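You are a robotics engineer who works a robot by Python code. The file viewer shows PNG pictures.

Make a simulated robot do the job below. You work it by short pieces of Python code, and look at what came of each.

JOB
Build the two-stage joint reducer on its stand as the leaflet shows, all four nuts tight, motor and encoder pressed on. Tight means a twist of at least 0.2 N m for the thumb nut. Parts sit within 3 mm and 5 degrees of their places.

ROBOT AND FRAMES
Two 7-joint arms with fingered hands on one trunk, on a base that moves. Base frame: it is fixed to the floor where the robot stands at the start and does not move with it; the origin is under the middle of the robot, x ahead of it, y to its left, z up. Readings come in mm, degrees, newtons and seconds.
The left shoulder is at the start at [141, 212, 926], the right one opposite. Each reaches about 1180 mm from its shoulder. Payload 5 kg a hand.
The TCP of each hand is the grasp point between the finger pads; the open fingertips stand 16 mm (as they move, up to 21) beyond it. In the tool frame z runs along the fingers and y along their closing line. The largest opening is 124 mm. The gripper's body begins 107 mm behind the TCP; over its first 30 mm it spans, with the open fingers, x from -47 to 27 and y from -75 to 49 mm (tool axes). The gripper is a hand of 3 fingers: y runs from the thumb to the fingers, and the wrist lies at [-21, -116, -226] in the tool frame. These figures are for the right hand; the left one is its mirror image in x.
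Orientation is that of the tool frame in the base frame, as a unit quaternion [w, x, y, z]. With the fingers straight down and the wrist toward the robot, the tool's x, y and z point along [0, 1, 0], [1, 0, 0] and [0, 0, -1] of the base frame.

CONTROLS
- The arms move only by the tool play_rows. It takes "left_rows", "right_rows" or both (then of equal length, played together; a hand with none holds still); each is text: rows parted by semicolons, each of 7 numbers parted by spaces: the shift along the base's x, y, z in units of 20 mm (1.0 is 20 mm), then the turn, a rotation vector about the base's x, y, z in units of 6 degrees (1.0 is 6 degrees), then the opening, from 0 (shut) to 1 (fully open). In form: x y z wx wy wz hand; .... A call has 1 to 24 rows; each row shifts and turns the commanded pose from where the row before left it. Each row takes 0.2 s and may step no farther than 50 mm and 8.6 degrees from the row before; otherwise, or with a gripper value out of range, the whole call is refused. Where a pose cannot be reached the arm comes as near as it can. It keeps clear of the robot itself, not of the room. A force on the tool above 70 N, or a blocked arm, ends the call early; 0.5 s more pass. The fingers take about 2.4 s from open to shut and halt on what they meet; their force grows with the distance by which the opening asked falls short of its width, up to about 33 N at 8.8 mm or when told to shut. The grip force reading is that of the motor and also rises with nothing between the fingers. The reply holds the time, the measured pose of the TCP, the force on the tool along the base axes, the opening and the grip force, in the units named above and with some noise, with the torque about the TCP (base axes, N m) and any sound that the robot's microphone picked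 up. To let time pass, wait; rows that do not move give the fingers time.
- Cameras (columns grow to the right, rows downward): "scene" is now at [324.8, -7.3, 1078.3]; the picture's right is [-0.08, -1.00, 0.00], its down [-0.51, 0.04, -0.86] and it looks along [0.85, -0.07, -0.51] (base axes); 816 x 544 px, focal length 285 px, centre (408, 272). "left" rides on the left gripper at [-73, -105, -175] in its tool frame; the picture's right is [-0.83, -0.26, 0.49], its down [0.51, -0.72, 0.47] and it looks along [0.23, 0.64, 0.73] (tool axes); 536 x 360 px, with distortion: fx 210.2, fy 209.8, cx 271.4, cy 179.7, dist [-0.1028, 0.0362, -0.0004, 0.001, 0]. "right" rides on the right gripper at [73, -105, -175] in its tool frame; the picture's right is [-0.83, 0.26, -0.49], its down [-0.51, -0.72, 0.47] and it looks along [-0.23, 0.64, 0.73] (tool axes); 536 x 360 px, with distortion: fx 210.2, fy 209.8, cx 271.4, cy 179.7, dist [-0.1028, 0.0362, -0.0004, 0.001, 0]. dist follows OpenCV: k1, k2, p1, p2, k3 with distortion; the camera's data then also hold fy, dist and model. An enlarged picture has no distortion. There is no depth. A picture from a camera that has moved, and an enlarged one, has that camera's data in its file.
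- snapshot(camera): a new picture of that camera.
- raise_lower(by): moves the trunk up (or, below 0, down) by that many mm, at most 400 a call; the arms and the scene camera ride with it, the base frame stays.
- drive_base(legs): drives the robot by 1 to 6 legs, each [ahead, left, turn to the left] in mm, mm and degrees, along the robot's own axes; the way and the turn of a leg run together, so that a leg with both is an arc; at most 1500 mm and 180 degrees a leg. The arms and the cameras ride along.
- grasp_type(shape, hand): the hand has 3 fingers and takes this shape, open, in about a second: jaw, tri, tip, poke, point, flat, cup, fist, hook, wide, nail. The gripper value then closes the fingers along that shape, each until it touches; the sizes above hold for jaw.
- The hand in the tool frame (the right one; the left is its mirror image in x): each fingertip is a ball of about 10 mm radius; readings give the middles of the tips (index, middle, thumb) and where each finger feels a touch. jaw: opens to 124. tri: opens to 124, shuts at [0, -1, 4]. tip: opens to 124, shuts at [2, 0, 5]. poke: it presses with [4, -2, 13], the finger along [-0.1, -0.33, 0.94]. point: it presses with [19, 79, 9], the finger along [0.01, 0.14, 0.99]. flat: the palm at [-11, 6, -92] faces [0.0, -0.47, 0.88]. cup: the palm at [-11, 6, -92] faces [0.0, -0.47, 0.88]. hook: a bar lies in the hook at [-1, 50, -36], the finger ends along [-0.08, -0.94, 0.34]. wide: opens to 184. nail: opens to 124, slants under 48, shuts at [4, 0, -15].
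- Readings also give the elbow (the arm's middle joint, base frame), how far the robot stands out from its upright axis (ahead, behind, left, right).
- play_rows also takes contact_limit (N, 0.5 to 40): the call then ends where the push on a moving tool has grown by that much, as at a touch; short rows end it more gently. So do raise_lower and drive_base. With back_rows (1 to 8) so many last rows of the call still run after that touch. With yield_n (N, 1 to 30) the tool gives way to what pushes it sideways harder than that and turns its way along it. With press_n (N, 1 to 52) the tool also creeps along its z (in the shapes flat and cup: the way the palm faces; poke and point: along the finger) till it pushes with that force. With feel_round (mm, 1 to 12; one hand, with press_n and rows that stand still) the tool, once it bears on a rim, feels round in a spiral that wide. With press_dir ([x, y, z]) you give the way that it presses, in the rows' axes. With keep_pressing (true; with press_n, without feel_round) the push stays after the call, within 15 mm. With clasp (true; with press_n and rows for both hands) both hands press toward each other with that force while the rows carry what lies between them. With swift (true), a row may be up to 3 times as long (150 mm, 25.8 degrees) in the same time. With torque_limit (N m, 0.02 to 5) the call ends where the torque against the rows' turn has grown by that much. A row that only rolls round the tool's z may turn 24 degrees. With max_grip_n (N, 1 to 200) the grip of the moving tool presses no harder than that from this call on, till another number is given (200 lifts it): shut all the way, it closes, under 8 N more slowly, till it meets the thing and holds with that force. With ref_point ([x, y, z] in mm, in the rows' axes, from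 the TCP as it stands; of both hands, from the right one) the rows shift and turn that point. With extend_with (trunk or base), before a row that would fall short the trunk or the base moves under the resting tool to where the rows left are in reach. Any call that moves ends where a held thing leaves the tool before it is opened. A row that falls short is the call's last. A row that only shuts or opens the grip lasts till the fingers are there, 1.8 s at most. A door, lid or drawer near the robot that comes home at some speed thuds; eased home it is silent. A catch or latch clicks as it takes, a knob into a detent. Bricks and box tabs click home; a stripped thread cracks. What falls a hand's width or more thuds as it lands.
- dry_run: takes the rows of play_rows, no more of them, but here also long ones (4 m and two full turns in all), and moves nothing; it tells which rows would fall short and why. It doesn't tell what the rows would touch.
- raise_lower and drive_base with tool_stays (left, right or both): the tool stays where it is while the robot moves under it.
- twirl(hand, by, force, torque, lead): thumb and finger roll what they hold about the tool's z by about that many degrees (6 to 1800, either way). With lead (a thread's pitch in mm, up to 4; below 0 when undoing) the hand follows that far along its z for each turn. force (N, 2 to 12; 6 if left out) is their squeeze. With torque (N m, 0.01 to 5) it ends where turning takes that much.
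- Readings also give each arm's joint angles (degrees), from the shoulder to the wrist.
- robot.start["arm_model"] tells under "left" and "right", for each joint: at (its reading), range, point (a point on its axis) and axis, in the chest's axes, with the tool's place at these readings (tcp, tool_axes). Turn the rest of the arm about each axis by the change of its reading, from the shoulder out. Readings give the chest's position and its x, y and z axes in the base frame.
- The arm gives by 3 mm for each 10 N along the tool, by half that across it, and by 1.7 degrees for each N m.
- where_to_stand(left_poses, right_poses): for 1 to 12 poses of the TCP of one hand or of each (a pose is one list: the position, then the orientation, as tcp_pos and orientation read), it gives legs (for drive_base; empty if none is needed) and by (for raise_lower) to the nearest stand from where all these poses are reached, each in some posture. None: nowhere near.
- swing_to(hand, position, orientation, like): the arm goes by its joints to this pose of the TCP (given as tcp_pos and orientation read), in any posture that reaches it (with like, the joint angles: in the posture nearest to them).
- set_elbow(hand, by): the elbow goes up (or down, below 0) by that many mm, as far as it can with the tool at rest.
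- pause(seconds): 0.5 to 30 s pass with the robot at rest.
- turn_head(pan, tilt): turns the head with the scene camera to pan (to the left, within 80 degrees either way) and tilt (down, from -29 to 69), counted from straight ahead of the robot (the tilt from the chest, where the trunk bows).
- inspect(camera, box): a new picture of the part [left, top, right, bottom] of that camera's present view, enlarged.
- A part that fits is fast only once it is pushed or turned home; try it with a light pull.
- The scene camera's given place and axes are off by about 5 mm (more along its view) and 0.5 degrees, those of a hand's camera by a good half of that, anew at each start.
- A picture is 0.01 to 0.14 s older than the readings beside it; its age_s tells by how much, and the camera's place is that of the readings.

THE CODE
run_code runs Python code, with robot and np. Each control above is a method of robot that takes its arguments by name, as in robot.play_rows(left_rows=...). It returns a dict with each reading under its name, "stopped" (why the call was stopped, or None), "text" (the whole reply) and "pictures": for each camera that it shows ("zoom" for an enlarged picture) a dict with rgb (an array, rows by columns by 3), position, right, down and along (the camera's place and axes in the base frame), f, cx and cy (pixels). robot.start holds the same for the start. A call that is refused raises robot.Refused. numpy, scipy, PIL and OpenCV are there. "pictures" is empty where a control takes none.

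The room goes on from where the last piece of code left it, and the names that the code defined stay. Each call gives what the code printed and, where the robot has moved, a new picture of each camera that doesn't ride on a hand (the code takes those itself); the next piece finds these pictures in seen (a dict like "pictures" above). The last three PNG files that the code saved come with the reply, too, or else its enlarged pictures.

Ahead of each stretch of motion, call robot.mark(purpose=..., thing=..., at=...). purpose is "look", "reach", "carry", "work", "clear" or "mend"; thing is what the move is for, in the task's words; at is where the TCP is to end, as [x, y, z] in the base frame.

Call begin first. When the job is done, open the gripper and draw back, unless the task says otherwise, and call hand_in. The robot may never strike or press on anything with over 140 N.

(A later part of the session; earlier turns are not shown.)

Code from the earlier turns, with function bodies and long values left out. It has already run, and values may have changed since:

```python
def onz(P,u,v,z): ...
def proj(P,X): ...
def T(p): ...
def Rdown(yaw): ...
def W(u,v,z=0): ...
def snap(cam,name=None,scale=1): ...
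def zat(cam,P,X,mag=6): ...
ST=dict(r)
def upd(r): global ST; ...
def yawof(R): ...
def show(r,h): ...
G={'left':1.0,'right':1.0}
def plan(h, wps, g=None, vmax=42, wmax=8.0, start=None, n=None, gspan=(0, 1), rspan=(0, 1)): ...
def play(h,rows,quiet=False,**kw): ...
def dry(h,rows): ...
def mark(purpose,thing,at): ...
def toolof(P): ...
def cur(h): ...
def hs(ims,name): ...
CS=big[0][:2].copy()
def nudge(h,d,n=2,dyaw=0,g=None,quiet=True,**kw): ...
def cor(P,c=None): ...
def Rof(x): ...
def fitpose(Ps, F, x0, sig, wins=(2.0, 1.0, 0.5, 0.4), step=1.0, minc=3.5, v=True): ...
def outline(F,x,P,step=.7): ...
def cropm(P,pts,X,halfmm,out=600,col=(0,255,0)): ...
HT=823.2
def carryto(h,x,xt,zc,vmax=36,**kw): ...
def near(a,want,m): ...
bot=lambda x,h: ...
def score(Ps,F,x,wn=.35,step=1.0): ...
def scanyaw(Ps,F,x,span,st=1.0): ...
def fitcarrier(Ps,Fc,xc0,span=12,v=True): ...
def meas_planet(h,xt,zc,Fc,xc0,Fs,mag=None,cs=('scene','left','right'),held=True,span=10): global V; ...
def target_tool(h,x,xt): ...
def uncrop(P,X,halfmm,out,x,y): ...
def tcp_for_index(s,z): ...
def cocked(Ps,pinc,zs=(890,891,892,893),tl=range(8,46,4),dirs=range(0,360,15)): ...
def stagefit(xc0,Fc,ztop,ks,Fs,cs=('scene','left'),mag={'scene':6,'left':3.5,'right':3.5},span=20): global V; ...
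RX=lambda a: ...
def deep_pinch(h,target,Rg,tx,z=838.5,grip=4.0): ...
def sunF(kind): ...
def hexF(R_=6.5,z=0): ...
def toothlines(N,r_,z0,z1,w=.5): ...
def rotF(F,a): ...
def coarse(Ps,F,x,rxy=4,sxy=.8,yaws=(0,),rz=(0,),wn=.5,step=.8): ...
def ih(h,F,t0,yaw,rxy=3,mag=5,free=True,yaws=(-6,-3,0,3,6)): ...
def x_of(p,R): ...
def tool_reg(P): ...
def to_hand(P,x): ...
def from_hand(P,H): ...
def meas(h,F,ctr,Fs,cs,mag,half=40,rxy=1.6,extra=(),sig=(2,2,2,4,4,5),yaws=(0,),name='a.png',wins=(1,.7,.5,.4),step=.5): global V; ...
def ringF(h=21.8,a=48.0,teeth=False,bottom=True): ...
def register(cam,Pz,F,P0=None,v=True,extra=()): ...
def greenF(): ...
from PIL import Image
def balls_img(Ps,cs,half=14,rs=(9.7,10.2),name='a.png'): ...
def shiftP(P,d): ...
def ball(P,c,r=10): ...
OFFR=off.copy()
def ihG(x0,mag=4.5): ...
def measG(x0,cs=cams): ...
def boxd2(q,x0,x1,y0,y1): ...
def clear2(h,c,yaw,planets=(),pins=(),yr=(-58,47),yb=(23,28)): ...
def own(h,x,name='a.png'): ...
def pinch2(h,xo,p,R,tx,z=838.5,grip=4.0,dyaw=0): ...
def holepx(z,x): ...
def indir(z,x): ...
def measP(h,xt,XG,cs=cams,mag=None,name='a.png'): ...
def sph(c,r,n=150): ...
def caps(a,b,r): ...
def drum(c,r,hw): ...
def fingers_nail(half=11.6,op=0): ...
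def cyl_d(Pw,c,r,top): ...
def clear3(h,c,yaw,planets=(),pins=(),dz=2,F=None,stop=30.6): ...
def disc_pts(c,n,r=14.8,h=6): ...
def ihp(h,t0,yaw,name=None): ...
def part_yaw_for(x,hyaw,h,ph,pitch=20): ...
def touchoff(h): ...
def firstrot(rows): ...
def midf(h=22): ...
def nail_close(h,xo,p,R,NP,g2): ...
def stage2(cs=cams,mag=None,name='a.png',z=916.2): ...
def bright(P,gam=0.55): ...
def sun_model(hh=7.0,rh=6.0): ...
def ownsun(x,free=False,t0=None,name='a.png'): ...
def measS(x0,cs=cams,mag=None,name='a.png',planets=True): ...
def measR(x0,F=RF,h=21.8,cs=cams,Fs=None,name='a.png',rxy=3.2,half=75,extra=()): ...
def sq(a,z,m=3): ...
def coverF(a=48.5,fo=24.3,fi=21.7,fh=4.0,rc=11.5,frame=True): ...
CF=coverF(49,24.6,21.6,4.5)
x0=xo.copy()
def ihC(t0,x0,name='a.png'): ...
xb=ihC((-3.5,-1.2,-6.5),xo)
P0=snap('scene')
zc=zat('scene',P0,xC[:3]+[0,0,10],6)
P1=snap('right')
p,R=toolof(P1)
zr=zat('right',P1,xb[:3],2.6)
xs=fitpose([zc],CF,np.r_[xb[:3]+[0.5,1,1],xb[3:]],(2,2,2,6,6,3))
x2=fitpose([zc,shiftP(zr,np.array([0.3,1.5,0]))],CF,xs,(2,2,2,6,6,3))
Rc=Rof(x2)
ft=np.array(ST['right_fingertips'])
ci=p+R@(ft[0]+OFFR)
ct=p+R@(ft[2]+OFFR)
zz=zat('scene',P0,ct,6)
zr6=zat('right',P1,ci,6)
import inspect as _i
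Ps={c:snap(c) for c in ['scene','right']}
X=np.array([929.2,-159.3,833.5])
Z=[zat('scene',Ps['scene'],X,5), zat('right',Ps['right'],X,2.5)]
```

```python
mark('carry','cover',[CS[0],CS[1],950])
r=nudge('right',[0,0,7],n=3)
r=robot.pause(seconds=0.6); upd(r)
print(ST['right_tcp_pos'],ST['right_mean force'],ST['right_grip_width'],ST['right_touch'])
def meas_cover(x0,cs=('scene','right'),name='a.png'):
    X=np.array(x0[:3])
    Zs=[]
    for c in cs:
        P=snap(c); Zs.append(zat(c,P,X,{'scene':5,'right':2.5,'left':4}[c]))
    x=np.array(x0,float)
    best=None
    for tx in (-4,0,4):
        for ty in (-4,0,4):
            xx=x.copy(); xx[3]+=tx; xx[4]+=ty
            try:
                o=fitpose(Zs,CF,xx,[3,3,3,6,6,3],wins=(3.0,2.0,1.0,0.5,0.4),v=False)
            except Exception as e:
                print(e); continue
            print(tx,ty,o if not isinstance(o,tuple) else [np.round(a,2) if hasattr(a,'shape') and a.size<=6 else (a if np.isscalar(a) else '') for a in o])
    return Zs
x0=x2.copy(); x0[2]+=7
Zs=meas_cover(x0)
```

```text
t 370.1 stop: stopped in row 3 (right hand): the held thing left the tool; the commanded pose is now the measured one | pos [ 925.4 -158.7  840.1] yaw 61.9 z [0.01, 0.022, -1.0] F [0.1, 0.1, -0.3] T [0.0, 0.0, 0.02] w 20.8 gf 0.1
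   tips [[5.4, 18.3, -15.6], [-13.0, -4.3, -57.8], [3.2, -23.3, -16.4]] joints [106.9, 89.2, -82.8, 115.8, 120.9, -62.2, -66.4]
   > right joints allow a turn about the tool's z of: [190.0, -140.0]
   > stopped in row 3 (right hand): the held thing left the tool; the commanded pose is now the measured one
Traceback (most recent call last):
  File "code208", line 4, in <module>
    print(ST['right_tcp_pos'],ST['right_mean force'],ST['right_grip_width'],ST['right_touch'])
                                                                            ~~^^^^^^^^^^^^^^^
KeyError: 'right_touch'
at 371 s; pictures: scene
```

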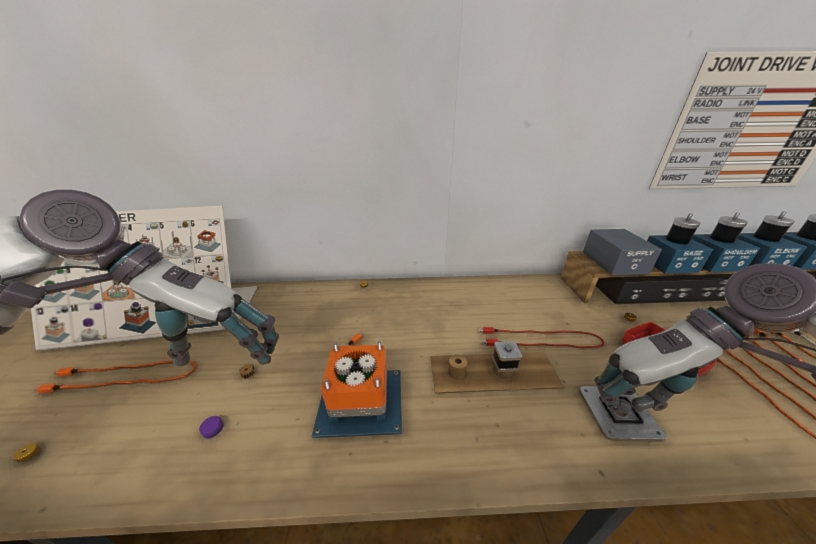

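```python
mark('mend','cover',[929,-159,866])
r=nudge('right',[2,0,26],n=2)
r=robot.grasp_type(shape='tri',hand='right'); upd(r); G['right']=1.0
show(r,'right')
x0=np.array([929.2,-159.3,830.3,0,0,-27.0])
Zs=[]
for c in ('scene','right'):
    P=snap(c); Zs.append(zat(c,P,x0[:3],{'scene':5,'right':2.5}[c]))
o=coarse(Zs,CF,x0,rxy=6,yaws=(-3,-1.5,0,1.5,3))
print(o)
```

```text
t 372.6 stop: None | pos [ 927.6 -159.5  865.6] yaw 62.0 z [0.01, 0.024, -1.0] F [-0.1, 0.0, 0.1] T [0.02, 0.03, 0.03] w 115.0 gf 0.0
   tips [[12.0, 69.5, 4.7], [-12.5, 67.0, 5.1], [-0.2, -68.2, 3.2]] joints [108.0, 89.3, -80.6, 116.0, 121.6, -64.7, -64.6]
[ 928.8 -156.5  830.3    0.     0.   -25.5]
at 373 s; pictures: scene, 2050_zoom.png, 2052_zoom.png
```

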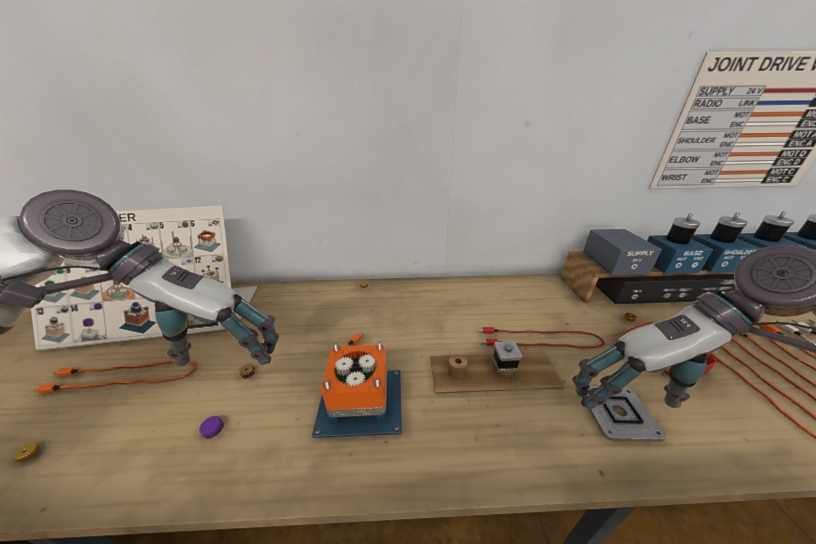

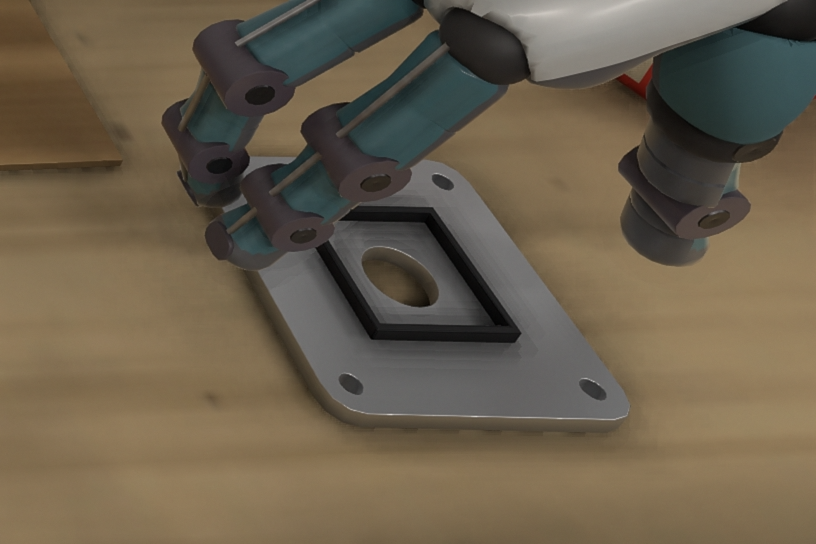

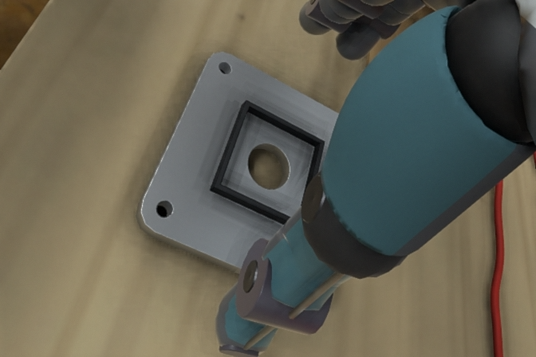

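```python
o2=fitpose(Zs,CF,o,[2,2,0.3,0.1,0.1,2],v=True)
xc=np.array(o2 if not isinstance(o2,tuple) else o2[0]); print(xc)
hs([cropm(Z,outline(CF,xc,Z) if not isinstance(outline(CF,xc,Z),tuple) else outline(CF,xc,Z)[0],xc[:3],75,500) for Z in Zs],'a.png')
pc,Rc=toolof(Zs[1]); print('cam tool',pc,yawof(Rc),'reading',cur('right')[0])
```

```text
fit [ 928.82 -156.77  829.19   -0.16   -0.06  -26.01] [('scene', 239, 452), ('right', 324, 619)]
[ 928.82 -156.77  829.19   -0.16   -0.06  -26.01]
cam tool [ 927.85 -156.17  864.62] 62.0895294448042 reading [ 927.85 -156.17  864.62]
at 373 s; pictures: a.png
```

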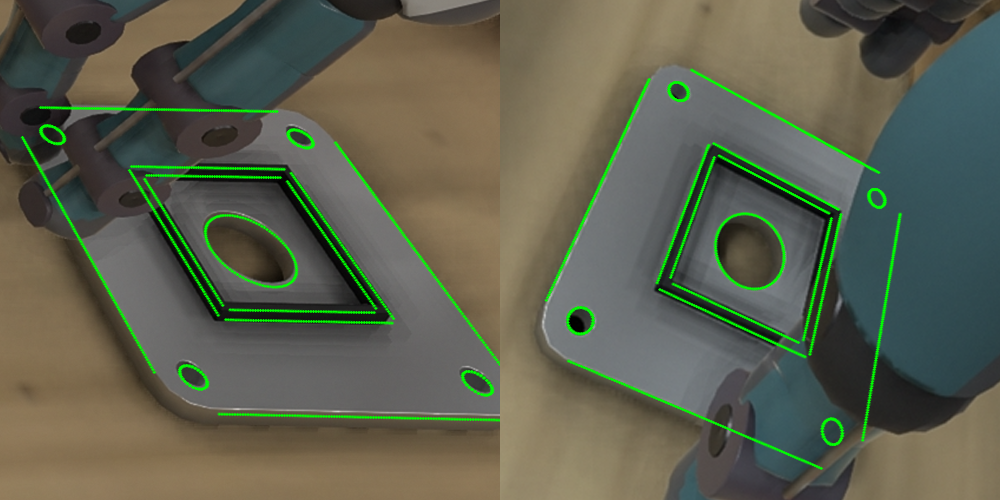

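```python
Rg=Rdown(xc[5]+90)@RX(-0.65)
pg=xc[:3]-Rg@np.array([-0.5,-2,0]); pg[2]=840
mark('reach','cover',[pg[0],pg[1],833])
rows=plan('right',[(pg,Rg)],g=110/124,vmax=12)
print(rows)
r=play('right',rows)
r=nudge('right',[0,0,-10],n=4,contact_limit=3,quiet=False)
print(ST.get('right_touch'),ST['right_fingertips'],cur('right')[0])
P=snap('scene'); Z=zat('scene',P,xc[:3],5); P=snap('right'); Z2=zat('right',P,xc[:3],2)
```

```text
[[ 0.02  0.02 -0.34 -0.04  0.01  0.09  0.96]
 [ 0.03  0.03 -0.55 -0.07  0.01  0.14  0.92]
 [ 0.02  0.02 -0.34 -0.04  0.01  0.09  0.89]]
t 373.8 stop: None | pos [ 929.9 -158.7  842.3] yaw 63.8 z [0.005, 0.011, -1.0] F [0.6, -0.4, 0.0] T [-0.03, 0.01, 0.0] w 111.7 gf 0.1
   tips [[12.1, 65.2, 4.9], [-12.0, 66.8, 4.5], [0.3, -64.4, 3.9]] joints [106.2, 88.1, -81.3, 115.4, 120.2, -63.8, -66.6]
   > right joints allow a turn about the tool's z of: [190.0, -140.0]
t 375.2 stop: stopped in row 4 (right hand): the force on the tool changed by as much as was asked; the commanded pose now lies on the row's line, as far along as the tool got | pos [ 929.8 -157.4  834.7] yaw 63.8 z [0.005, 0.011, -1.0] F [-0.1, -0.8, 0.5] T [0.04, -0.01, -0.02] w 108.9 gf 0.0
   tips [[12.1, 65.2, 4.9], [-12.3, 64.7, 5.0], [0.3, -64.4, 3.9]] joints [105.5, 88.0, -81.4, 115.3, 120.1, -63.1, -67.0]
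   > right_touch: [-, [-17.1, 65.7, 16.1], -]
   > right joints allow a turn about the tool's z of: [190.0, -140.0]
   > stopped in row 4 (right hand): the force on the tool changed by as much as was asked; the commanded pose now lies on the row's line, as far along as the tool got
[None, [-17.1, 65.7, 16.1], None] [[12.1, 65.2, 4.9], [-12.3, 64.7, 5.0], [0.3, -64.4, 3.9]] [ 929.49 -155.73  835.97]
at 375 s; pictures: scene, 2060_zoom.png, 2062_zoom.png
```

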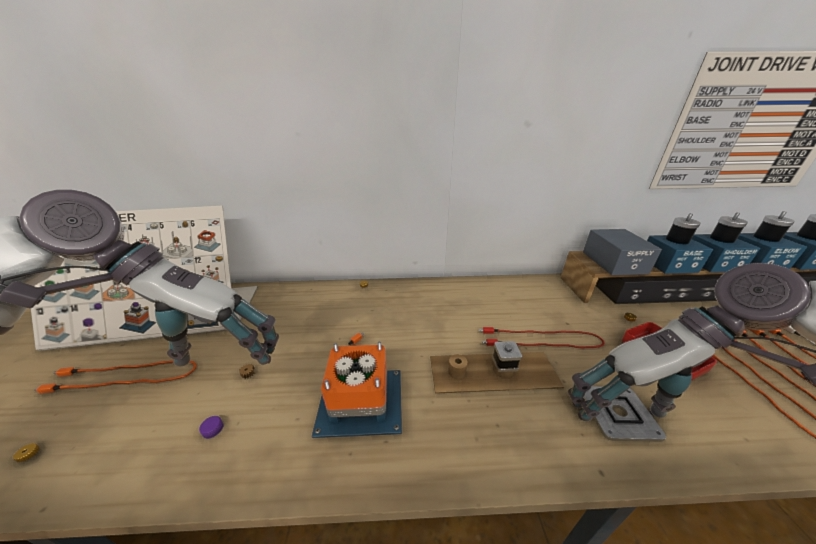

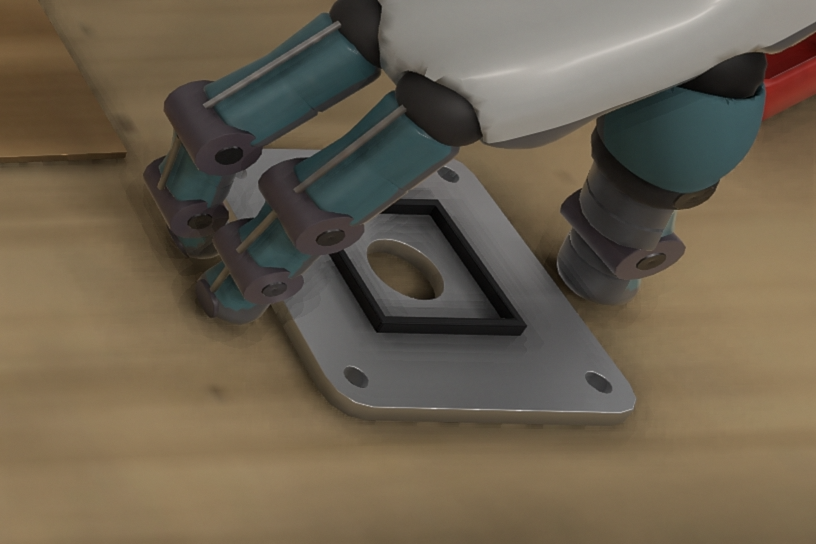

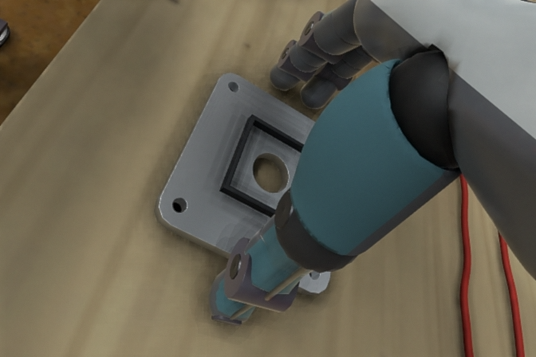

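```python
g=84/124
rows=np.array([[0,0,0,0,0,0,102/124],[0,0,0,0,0,0,96/124],[0,0,0,0,0,0,g],[0,0,0,0,0,0,g],[0,0,0,0,0,0,g]])
r=play('right',rows,press_n=4,max_grip_n=18)
print(ST.get('right_touch'),ST['right_fingertips'],cur('right')[0],ST.get('right_mean force'))
P=snap('scene'); Z=zat('scene',P,xc[:3],5); P=snap('right'); Z2=zat('right',P,xc[:3],2)
```

```text
t 377.1 stop: None | pos [ 929.7 -157.4  835.1] yaw 63.8 z [0.006, 0.009, -1.0] F [-0.5, -0.3, 3.7] T [-0.03, 0.0, -0.01] w 94.4 gf 5.0
   tips [[12.4, 57.4, 5.5], [-12.5, 58.3, 5.2], [0.0, -55.6, 3.9]] joints [105.4, 88.0, -81.3, 115.4, 120.0, -63.2, -66.9]
   > left_mean force: [-0.08, -0.03, -0.03]
   > right_mean force: [-0.34, -1.01, 4.15]
   > right_touch: [[11.5, 49.8, 8.0], [-13.6, 52.7, 11.0], [2.0, -54.2, 10.4]]
   > right joints allow a turn about the tool's z of: [190.0, -140.0]
[[11.5, 49.8, 8.0], [-13.6, 52.7, 11.0], [2.0, -54.2, 10.4]] [[12.4, 57.4, 5.5], [-12.5, 58.3, 5.2], [0.0, -55.6, 3.9]] [ 929.39 -155.78  836.38] [-0.34, -1.01, 4.15]
at 377 s; pictures: scene, 2067_zoom.png, 2069_zoom.png
```

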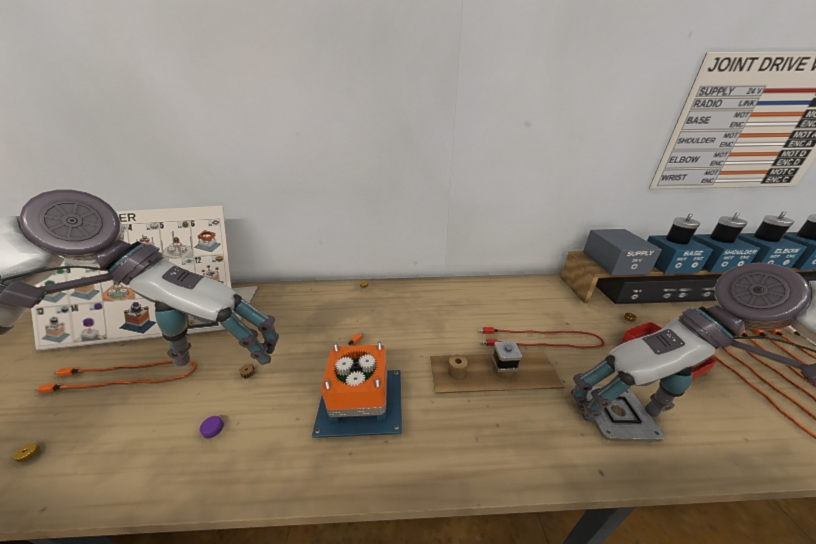

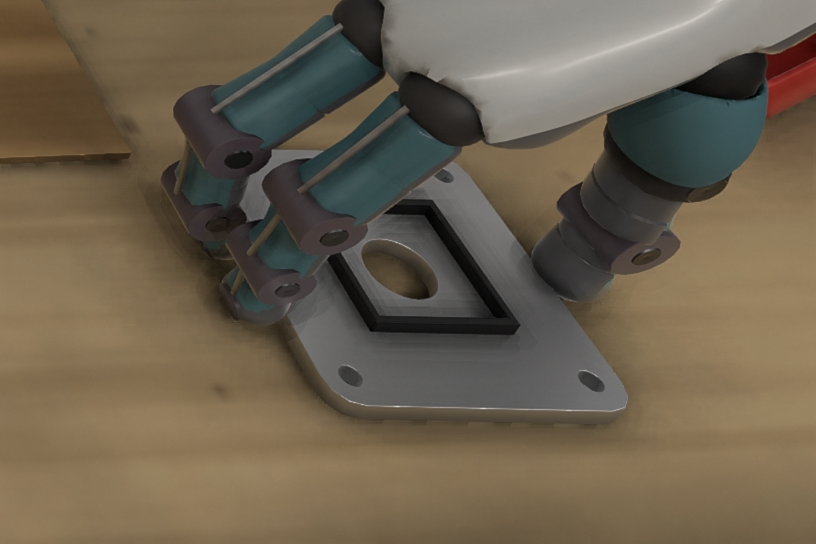

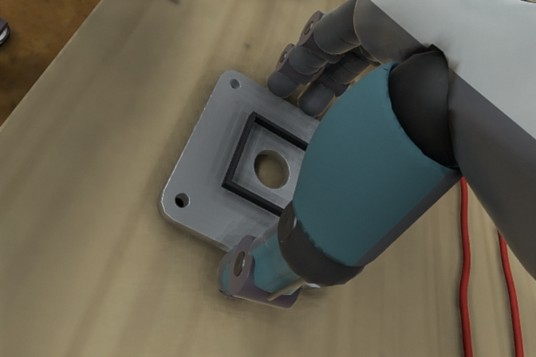

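```python
g=84/124
rows=np.array([[0,0,0,0,0,0,g]]*4)
r=play('right',rows,max_grip_n=18)
print(ST.get('right_touch'),ST['right_fingertips'],cur('right')[0],ST.get('right_mean force'))
```

```text
t 377.9 stop: None | pos [ 929.8 -157.4  835.2] yaw 63.9 z [0.004, 0.007, -1.0] F [0.5, -0.1, 4.5] T [-0.1, 0.05, -0.01] w 95.3 gf 5.1
   tips [[12.4, 57.4, 5.5], [-12.5, 58.3, 5.2], [0.0, -55.6, 3.9]] joints [105.4, 88.0, -81.3, 115.4, 119.9, -63.2, -66.9]
   > left_mean force: [0.12, 0.08, 0.05]
   > right_mean force: [-0.11, -0.13, 3.93]
   > right_touch: [[11.7, 50.3, 7.9], [-12.9, 51.6, 10.3], [1.9, -54.3, 9.8]]
   > right joints allow a turn about the tool's z of: [190.0, -140.0]
[[11.7, 50.3, 7.9], [-12.9, 51.6, 10.3], [1.9, -54.3, 9.8]] [[12.4, 57.4, 5.5], [-12.5, 58.3, 5.2], [0.0, -55.6, 3.9]] [ 929.6  -155.82  836.03] [-0.11, -0.13, 3.93]
at 378 s; pictures: scene
```

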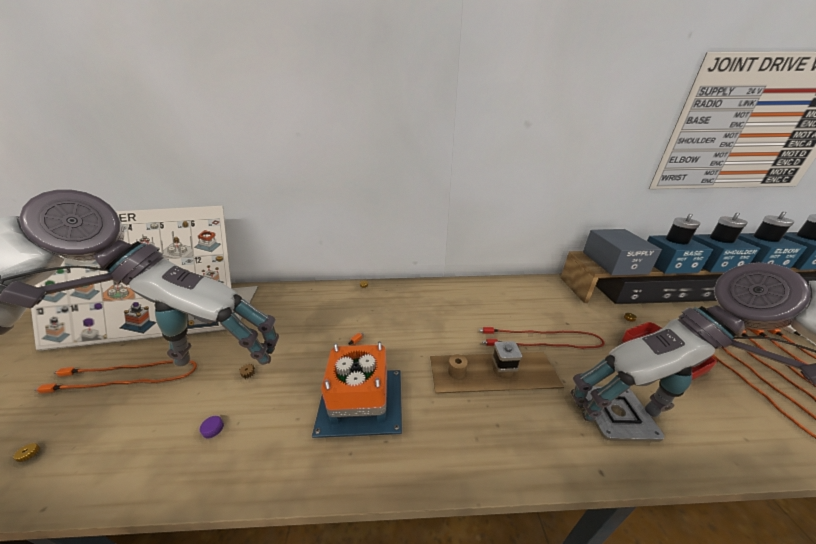

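```python
mark('carry','cover',[CS[0],CS[1],950])
rows=np.array([[0,0,1/20,0,0,0,g],[0,0,1.5/20,0,0,0,g],[0,0,1.5/20,0,0,0,g],[0,0,1.5/20,0,0,0,g],[0,0,0,0,0,0,g],[0,0,0,0,0,0,g],[0,0,0,0,0,0,g]])
r=play('right',rows)
print(ST.get('right_touch'),ST['right_fingertips'],cur('right')[0],ST.get('right_mean force'))
P=snap('scene'); Z=zat('scene',P,xc[:3],5); P=snap('right'); Z2=zat('right',P,xc[:3],2.3)
```

```text
t 379.8 stop: None | pos [ 929.6 -158.3  840.6] yaw 63.9 z [0.002, 0.01, -1.0] F [-0.9, -0.9, 3.3] T [-0.04, 0.01, 0.05] w 85.8 gf 7.5
   tips [[11.6, 52.5, 5.3], [-12.0, 53.0, 4.8], [0.7, -50.5, 4.0]] joints [105.6, 88.1, -80.8, 115.5, 120.1, -63.7, -66.6]
   > left_mean force: [0.26, -0.05, 0.05]
   > right_mean force: [-0.62, -1.11, 2.27]
   > right_touch: [[12.3, 50.8, 13.7], [-12.6, 50.6, 13.8], [-0.7, -47.0, 12.4]]
   > right joints allow a turn about the tool's z of: [190.0, -140.0]
[[12.3, 50.8, 13.7], [-12.6, 50.6, 13.8], [-0.7, -47.0, 12.4]] [[11.6, 52.5, 5.3], [-12.0, 53.0, 4.8], [0.7, -50.5, 4.0]] [ 929.29 -156.16  841.34] [-0.62, -1.11, 2.27]
at 380 s; pictures: scene, 2077_zoom.png, 2079_zoom.png
```

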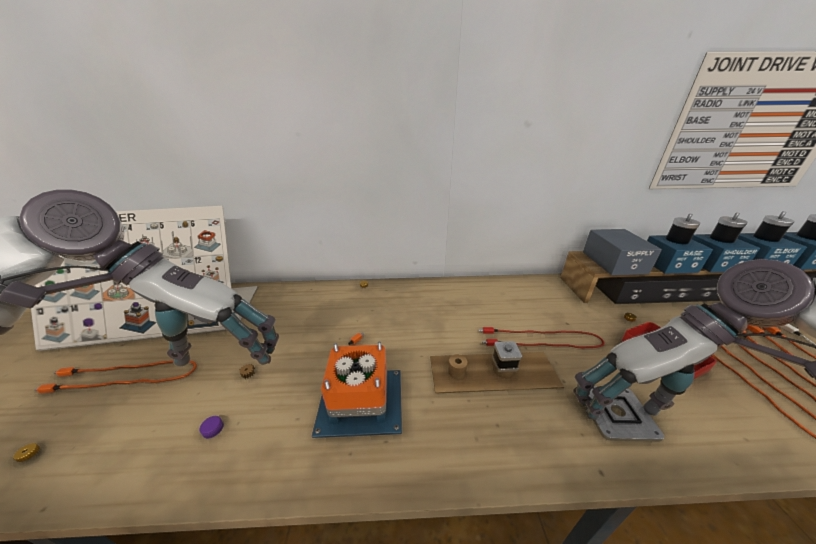

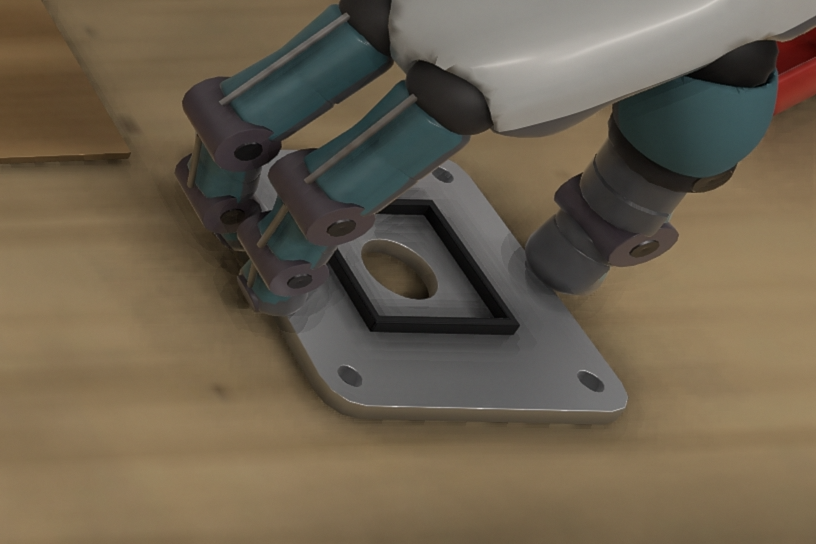

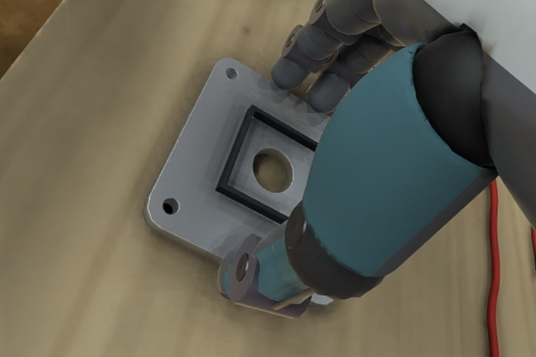

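```python
Ps=snap('scene'); Pr=snap('right')
print(T(xc[:3]))
E=np.append(W(813,176)[:2],HT)
Zs_=zat('scene',Ps,E,4); Zr_=zat('right',Pr,E,2.5)
def linepts(Z,u,z=HT,v0=100,v1=260):
    return np.array([proj(cor(Z),np.append(W(u,v)[:2],z)) for v in np.arange(v0,v1,6)])
import cv2
ims=[]
for Z in (Zs_,Zr_):
    im=Z['rgb'].copy(); im=cv2.resize(im,None,fx=1,fy=1)
    for p in linepts(Z,813): cv2.circle(im,(int(round(p[0])),int(round(p[1]))),1,(0,255,0),-1)
    ims.append(cv2.resize(im,(816,544)))
hs(ims,'a.png')
```

```text
[925.37 175.99 829.19]
at 380 s; pictures: a.png
```

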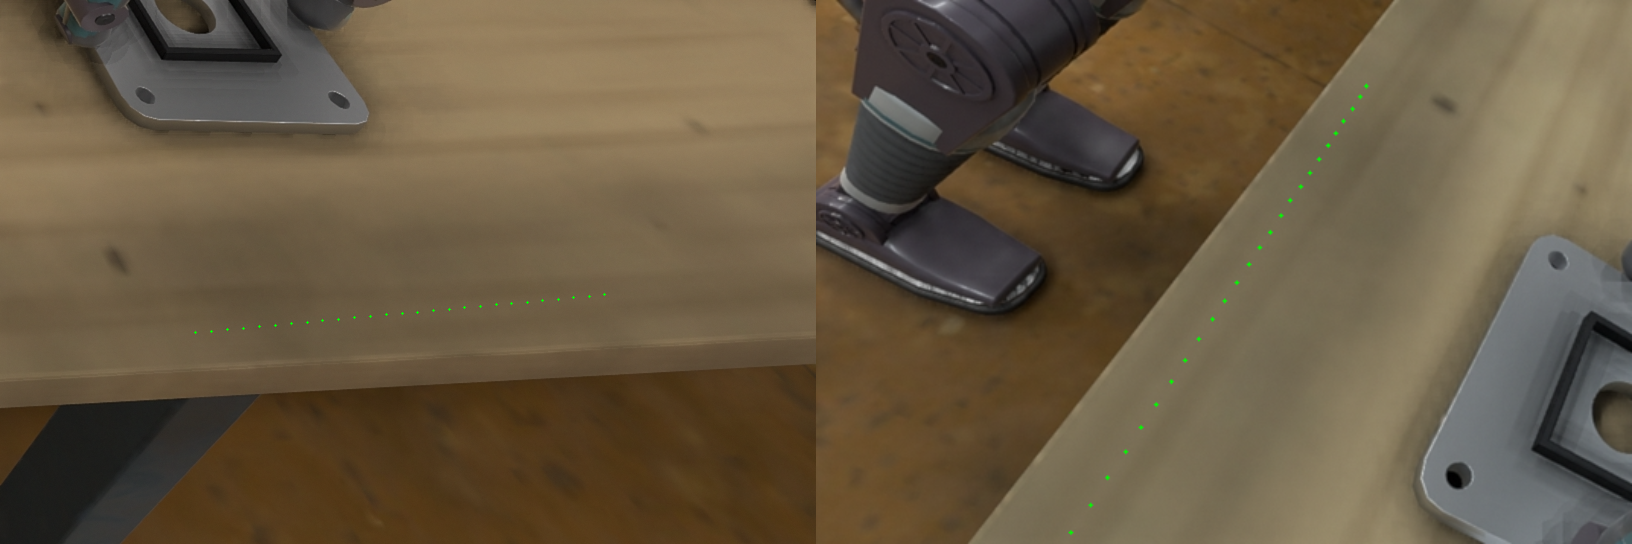

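```python
Zr=Zr_; im=Zr['rgb'].astype(float)
print(im.shape)
pts=[]
for v in range(20,340,20):
    row=im[v-1:v+2].mean(0); d=row[:,2]+row[:,1]
    u0=int((1395-816-(v*544/im.shape[0])*(1395-970)/544)*im.shape[1]/816)
    seg=d[u0-12:u0+13]; gr=np.diff(seg); k=np.argmax(gr)
    w=gr[max(k-2,0):k+3].clip(0); uu=u0-12+0.5+(np.arange(max(k-2,0),max(k-2,0)+len(w))*w).sum()/w.sum()
    pts.append(onz(cor(Zr),uu,v,822.2))
pts=np.array(pts); tp=np.array([T(p) for p in pts]); print(np.round(tp[:,:2],1))
ce=np.polyfit(tp[:,1],tp[:,0],1); print('right cam: u at v=176',np.polyval(ce,176),'slope deg',np.degrees(np.arctan(ce[0])))
for (u,v) in [(20,377),(400,356),(800,334)]:
    print(T(onz(cor(Zs_),u,v,822.2)))
Z6=zat('scene',Ps,np.append(W(795,176)[:2],HT),6)
```

```text
(357, 536, 3)
[[803.9 280.7]
 [803.3 262.1]
 [802.8 245.2]
 [802.3 229.6]
 [801.9 215.3]
 [801.5 202.2]
 [801.1 190. ]
 [800.7 178.6]
 [800.4 168.1]
 [800.2 158.3]
 [799.9 149.1]
 [799.6 140.4]
 [799.4 132.3]
 [799.1 124.7]
 [798.9 117.5]
 [798.7 110.7]]
right cam: u at v=176 800.6811727041103 slope deg 1.7417454809484096
[805.25 324.82 822.2 ]
[801.19 188.89 822.2 ]
[796.8   42.62 822.2 ]
at 380 s; pictures: 2085_zoom.png
```

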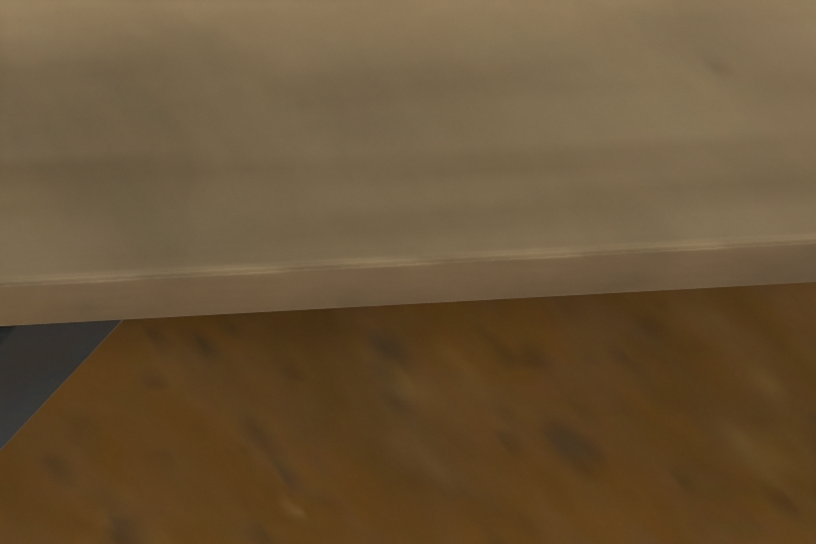

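```python
BA=-22.1; bn=np.array([np.cos(np.radians(BA)),np.sin(np.radians(BA)),0]); bt=np.array([-bn[1],bn[0],0]); E0=np.append(W(800.7,176)[:2],822.2)
def EB(P): d=np.array(P[:3],float)-E0; return np.array([d@bn,d@bt,P[2]])
def meas_cover(x0,cs=('scene','right'),sig=(2,2,0.3,0.1,0.1,2),rxy=4,name='a.png',yaws=(-2,-1,0,1,2)):
    Zs=[]
    for c in cs:
        P=snap(c); Zs.append(zat(c,P,x0[:3],{'scene':5,'right':2.4,'left':4}[c]))
    o=coarse(Zs,CF,np.array(x0,float),rxy=rxy,yaws=yaws)
    o2=fitpose(Zs,CF,o,list(sig),v=True)
    x=np.array(o2 if not isinstance(o2,tuple) else o2[0])
    hs([cropm(Z,outline(CF,x,Z) if not isinstance(outline(CF,x,Z),tuple) else outline(CF,x,Z)[0],x[:3],85,560) for Z in Zs],name)
    return x
xc=meas_cover(xc); print(xc,EB(xc))
p,R=cur('right'); print('in tool',R.T@(xc[:3]-p))
Rg=Rdown(xc[5]+90)@RX(-0.65)
pg=xc[:3]-Rg@np.array([-22.5,-1.0,0]); pg[2]=836.3
xe=xc.copy(); xe[:2]=(E0+9*bn+0*bt)[:2]; xe[5]=-16.1
Re=Rdown(xe[5]+90)@RX(-0.65); pe=xe[:3]-Re@np.array([-22.5,-1.0,0]); pe[2]=836.3
print(pg,pe)
rows=plan('right',[(pg,Rg),(pe,Re)],g=0.8,vmax=30)
print(dry('right',rows))
```

```text
fit [ 930.73 -154.63  829.33   -0.18   -0.07  -25.93] [('scene', 238, 479), ('right', 234, 522)]
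[ 930.73 -154.63  829.33   -0.18   -0.07  -25.93] [125.58   6.51 829.33]
in tool [-0.64  1.88 12.03]
[ 910.94 -143.89  836.3 ] [ 798.93 -109.6   836.3 ]
True
at 380 s; pictures: scene, a.png
```

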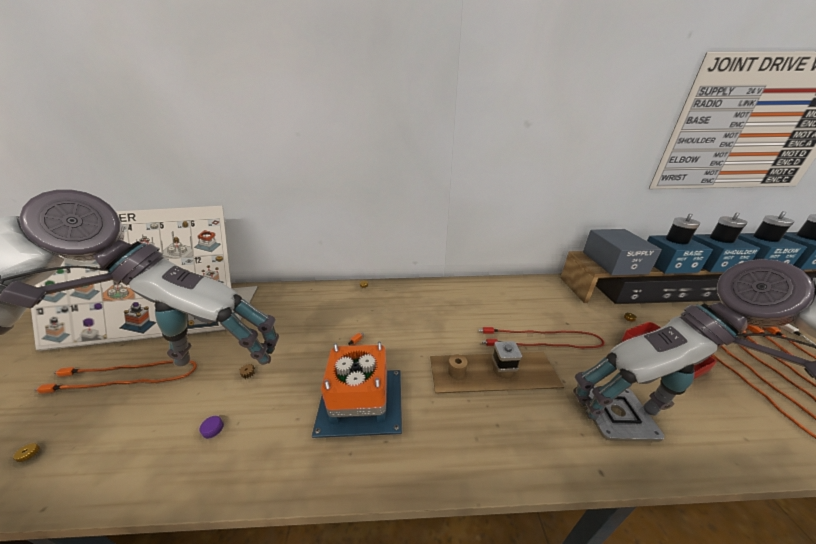

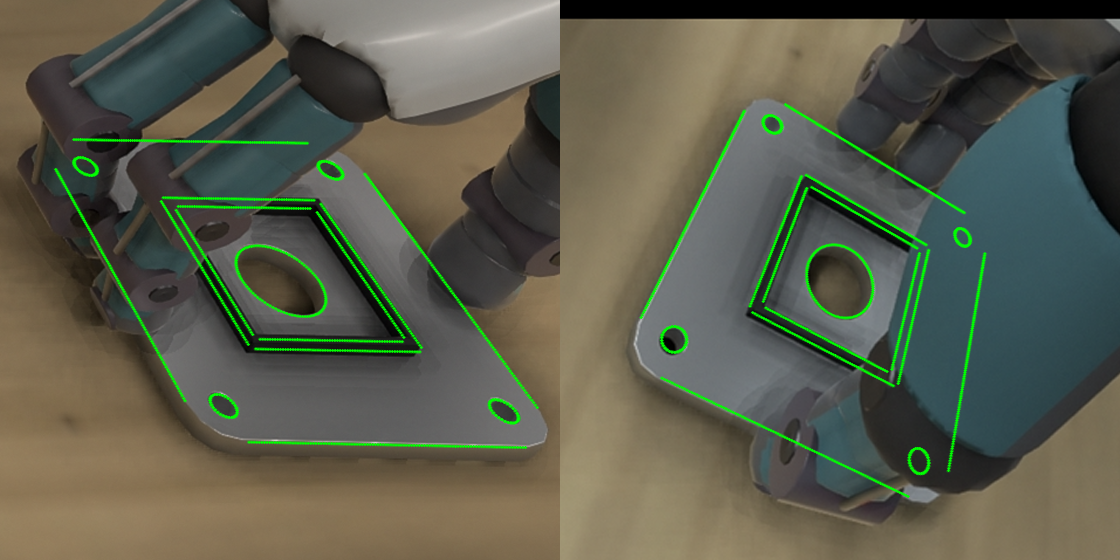

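```python
pg=xc[:3]-Rg@np.array([-22.5,1.2,0]); pg[2]=836.4
mark('mend','cover',pg)
p,R=cur('right')
rows=plan('right',[(pg+[0,0,5.5],Rg)],g=108/124,vmax=7,n=4,gspan=(0,0.6))
print(rows)
r=play('right',rows)
p,R=cur('right'); print(pg-p)
r=nudge('right',pg-p,n=2,contact_limit=3,quiet=False)
print(cur('right')[0],ST.get('right_touch'))
```

```text
[[-0.16  0.09  0.   -0.   -0.    0.01  0.76]
 [-0.32  0.17  0.01 -0.   -0.    0.01  0.84]
 [-0.32  0.17  0.01 -0.   -0.    0.01  0.87]
 [-0.16  0.09  0.   -0.   -0.    0.01  0.87]]
t 381.1 stop: None | pos [ 909.9 -147.1  840.7] yaw 63.8 z [0.005, 0.011, -1.0] F [-0.1, 0.0, -0.6] T [0.02, -0.03, -0.01] w 107.5 gf 0.0
   tips [[11.4, 64.2, 5.9], [-12.4, 63.4, 4.8], [-0.3, -65.2, 2.7]] joints [104.7, 90.6, -80.7, 118.5, 120.1, -62.6, -66.5]
   > right joints allow a turn about the tool's z of: [100.0, -140.0]
[ 0.53 -1.37 -4.3 ]
t 381.8 stop: None | pos [ 911.3 -149.   834.8] yaw 63.8 z [0.005, 0.011, -1.0] F [0.5, 0.4, 0.4] T [0.02, -0.01, -0.01] w 107.2 gf 0.1
   tips [[11.4, 64.2, 5.9], [-12.4, 63.4, 4.8], [-0.3, -65.2, 2.7]] joints [104.3, 90.3, -80.9, 118.1, 120.1, -62.3, -67.0]
   > right joints allow a turn about the tool's z of: [190.0, -140.0]
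[ 909.98 -146.67  835.45] None
at 382 s; pictures: scene
```

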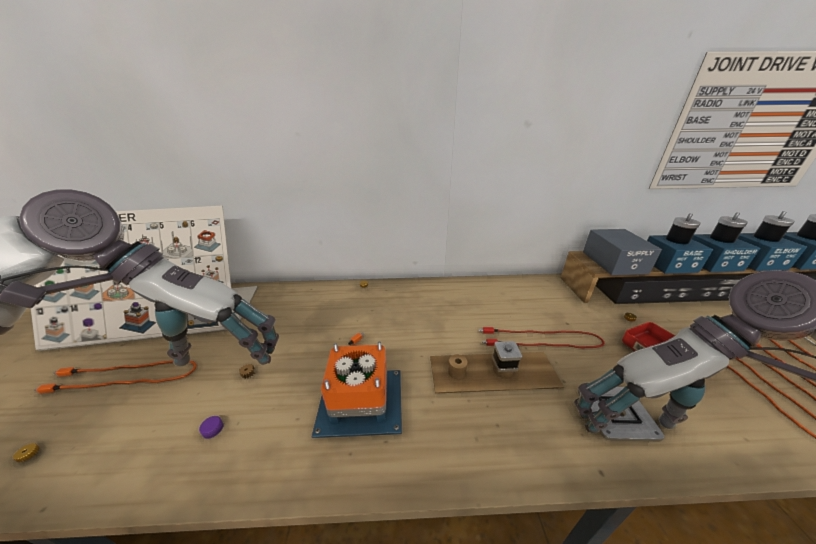

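```python
g=87/124
rows=np.array([[0,0,0,0,0,0,g],[0,0,0,0,0,0,g],[0,0,0,0,0,0,g],[0,0,0,0,0,0,g]])
r=play('right',rows,max_grip_n=200)
print(ST.get('right_touch'),ST['right_fingertips'],cur('right')[0],ST.get('right_mean force'))
xc=meas_cover(xc); p,R=cur('right'); print(xc,EB(xc),'in tool',R.T@(xc[:3]-p))
```

```text
t 383.7 stop: None | pos [ 910.8 -147.8  841.1] yaw 64.2 z [0.006, 0.007, -1.0] F [0.5, 0.8, 12.5] T [-0.12, 0.11, -0.02] w 78.0 gf 2.5
   tips [[12.4, 49.2, 6.8], [-11.5, 51.9, 4.2], [0.5, -45.5, 3.1]] joints [104.6, 90.4, -80.5, 118.2, 120.0, -62.9, -66.9]
   > left_mean force: [0.05, 0.16, -0.12]
   > right_mean force: [-0.42, -0.75, 6.91]
   > right_touch: [[11.4, 49.3, 13.9], [-12.2, 49.7, 13.7], [-0.2, -44.6, 13.4]]
   > right joints allow a turn about the tool's z of: [190.0, -140.0]
[[11.4, 49.3, 13.9], [-12.2, 49.7, 13.7], [-0.2, -44.6, 13.4]] [[12.4, 49.2, 6.8], [-11.5, 51.9, 4.2], [0.5, -45.5, 3.1]] [ 911.81 -146.11  841.5 ] [-0.42, -0.75, 6.91]
  fit [ 930.84 -155.04  829.84   -0.14   -0.21  -25.17] [('scene', 203, 355), ('right', 236, 426)]
[ 930.84 -155.04  829.84   -0.14   -0.21  -25.17] [125.84   6.17 829.84] in tool [-20.98   0.14  11.75]
at 384 s; pictures: scene, a.png
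```

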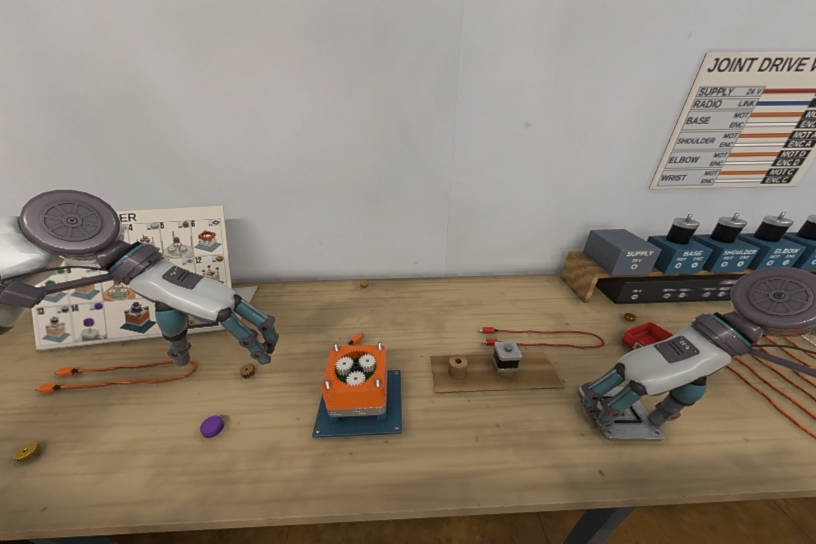

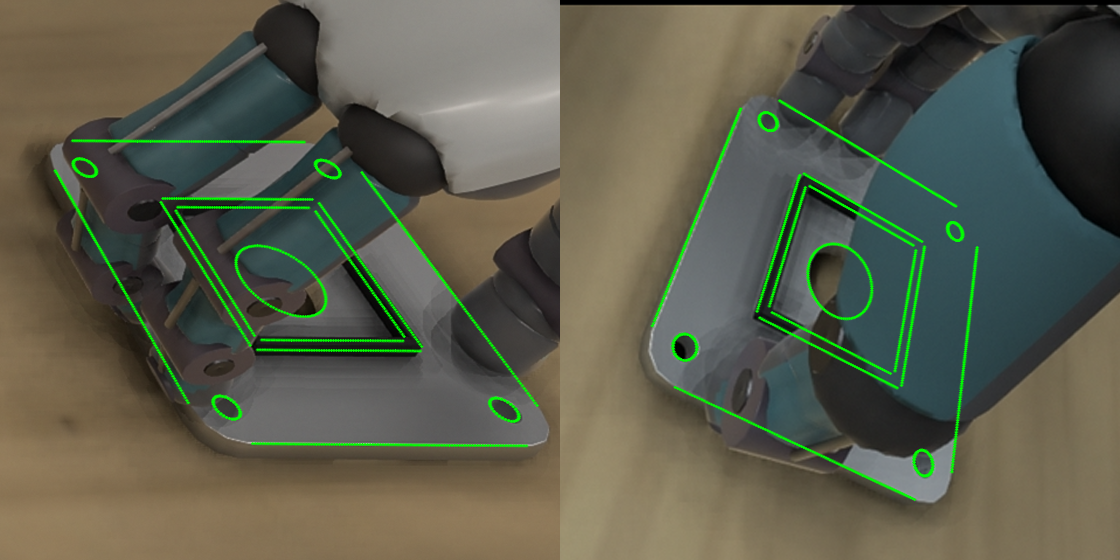

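```python
p,R=cur('right')
dx=R[:,0]*3.2; dx[2]=0
rows=np.array([[0,0,4/20,0,0,0,90/124],[dx[0]/40,dx[1]/40,2/20,0,0,0,100/124],[dx[0]/40,dx[1]/40,0,0,0,0,108/124],[0,0,0,0,0,0,108/124]])
r=play('right',rows)
p,R=cur('right'); print(p,'in tool',R.T@(xc[:3]-p),ST.get('right_touch'))
```

```text
t 384.9 stop: None | pos [ 907.4 -148.   840.7] yaw 64.3 z [0.006, 0.009, -1.0] F [-0.6, -0.3, 0.2] T [-0.01, -0.01, 0.0] w 109.5 gf 0.0
   tips [[13.2, 64.1, 5.9], [-12.0, 63.1, 5.7], [-1.0, -65.2, 3.9]] joints [104.5, 90.7, -80.4, 118.6, 120.1, -62.9, -67.0]
   > right joints allow a turn about the tool's z of: [100.0, -140.0]
[ 908.44 -146.77  840.87] in tool [-23.76   2.15  11.07] None
at 385 s; pictures: scene
```

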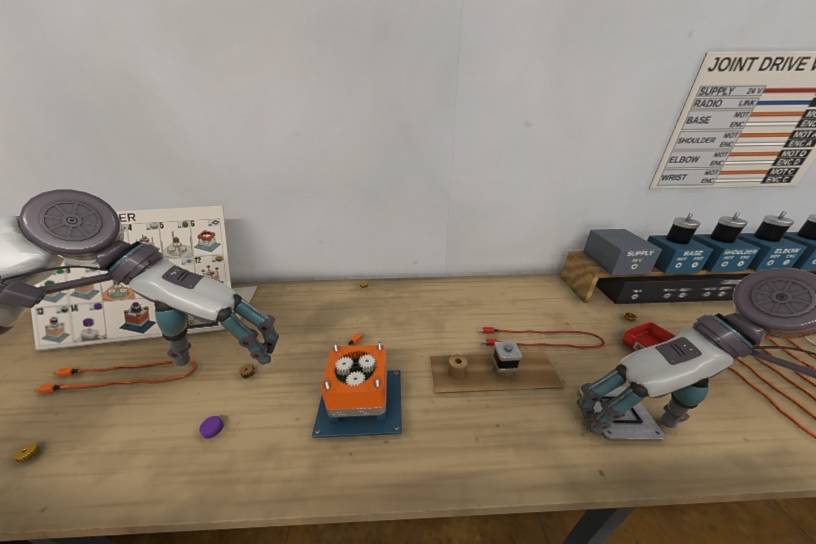

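```python
r=nudge('right',[0,0,-5.5],n=3,contact_limit=2.5,quiet=False)
g=89/124
rows=np.array([[0,0,0,0,0,0,100/124],[0,0,0,0,0,0,g],[0,0,0,0,0,0,g],[0,0,0,0,0,0,g],[0,0,0,0,0,0,g]])
r=play('right',rows,max_grip_n=5)
print(ST.get('right_touch'),ST['right_fingertips'],cur('right')[0],ST.get('right_mean force'))
xc=meas_cover(xc); p,R=cur('right'); print(xc,EB(xc),'in tool',R.T@(xc[:3]-p))
```

```text
t 385.8 stop: None | pos [ 908.1 -146.9  836.2] yaw 64.2 z [0.006, 0.009, -1.0] F [0.2, -0.5, -1.1] T [-0.03, 0.01, 0.01] w 109.8 gf 0.0
   tips [[13.2, 64.1, 5.9], [-12.0, 63.1, 5.7], [-1.0, -65.2, 3.9]] joints [104.0, 90.6, -80.6, 118.5, 120.0, -62.4, -67.3]
   > right joints allow a turn about the tool's z of: [100.0, -140.0]
t 387.9 stop: None | pos [ 908.  -147.3  836.6] yaw 64.2 z [0.006, 0.009, -1.0] F [0.9, 0.0, 0.5] T [-0.01, -0.01, 0.03] w 98.7 gf 4.9
   tips [[12.0, 56.1, 5.0], [-11.1, 56.2, 4.8], [-0.3, -57.9, 4.2]] joints [104.1, 90.6, -80.6, 118.5, 120.0, -62.4, -67.3]
   > left_mean force: [-0.29, 0.08, 0.17]
   > right_mean force: [0.07, 0.03, 0.15]
   > right_touch: [[12.0, 48.1, 9.0], [-12.1, 49.6, 8.7], [0.0, -50.1, 7.8]]
   > right joints allow a turn about the tool's z of: [100.0, -140.0]
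[[12.0, 48.1, 9.0], [-12.1, 49.6, 8.7], [0.0, -50.1, 7.8]] [[12.0, 56.1, 5.0], [-11.1, 56.2, 4.8], [-0.3, -57.9, 4.2]] [ 907.85 -146.07  835.71] [0.07, 0.03, 0.15]
  fit [ 930.4  -157.68  828.86   -0.13   -0.34  -24.51] [('scene', 216, 386), ('right', 222, 412)]
[ 930.4  -157.68  828.86   -0.13   -0.34  -24.51] [126.41   3.56 828.86] in tool [-25.35  -0.73   6.84]
at 388 s; pictures: scene, a.png
```

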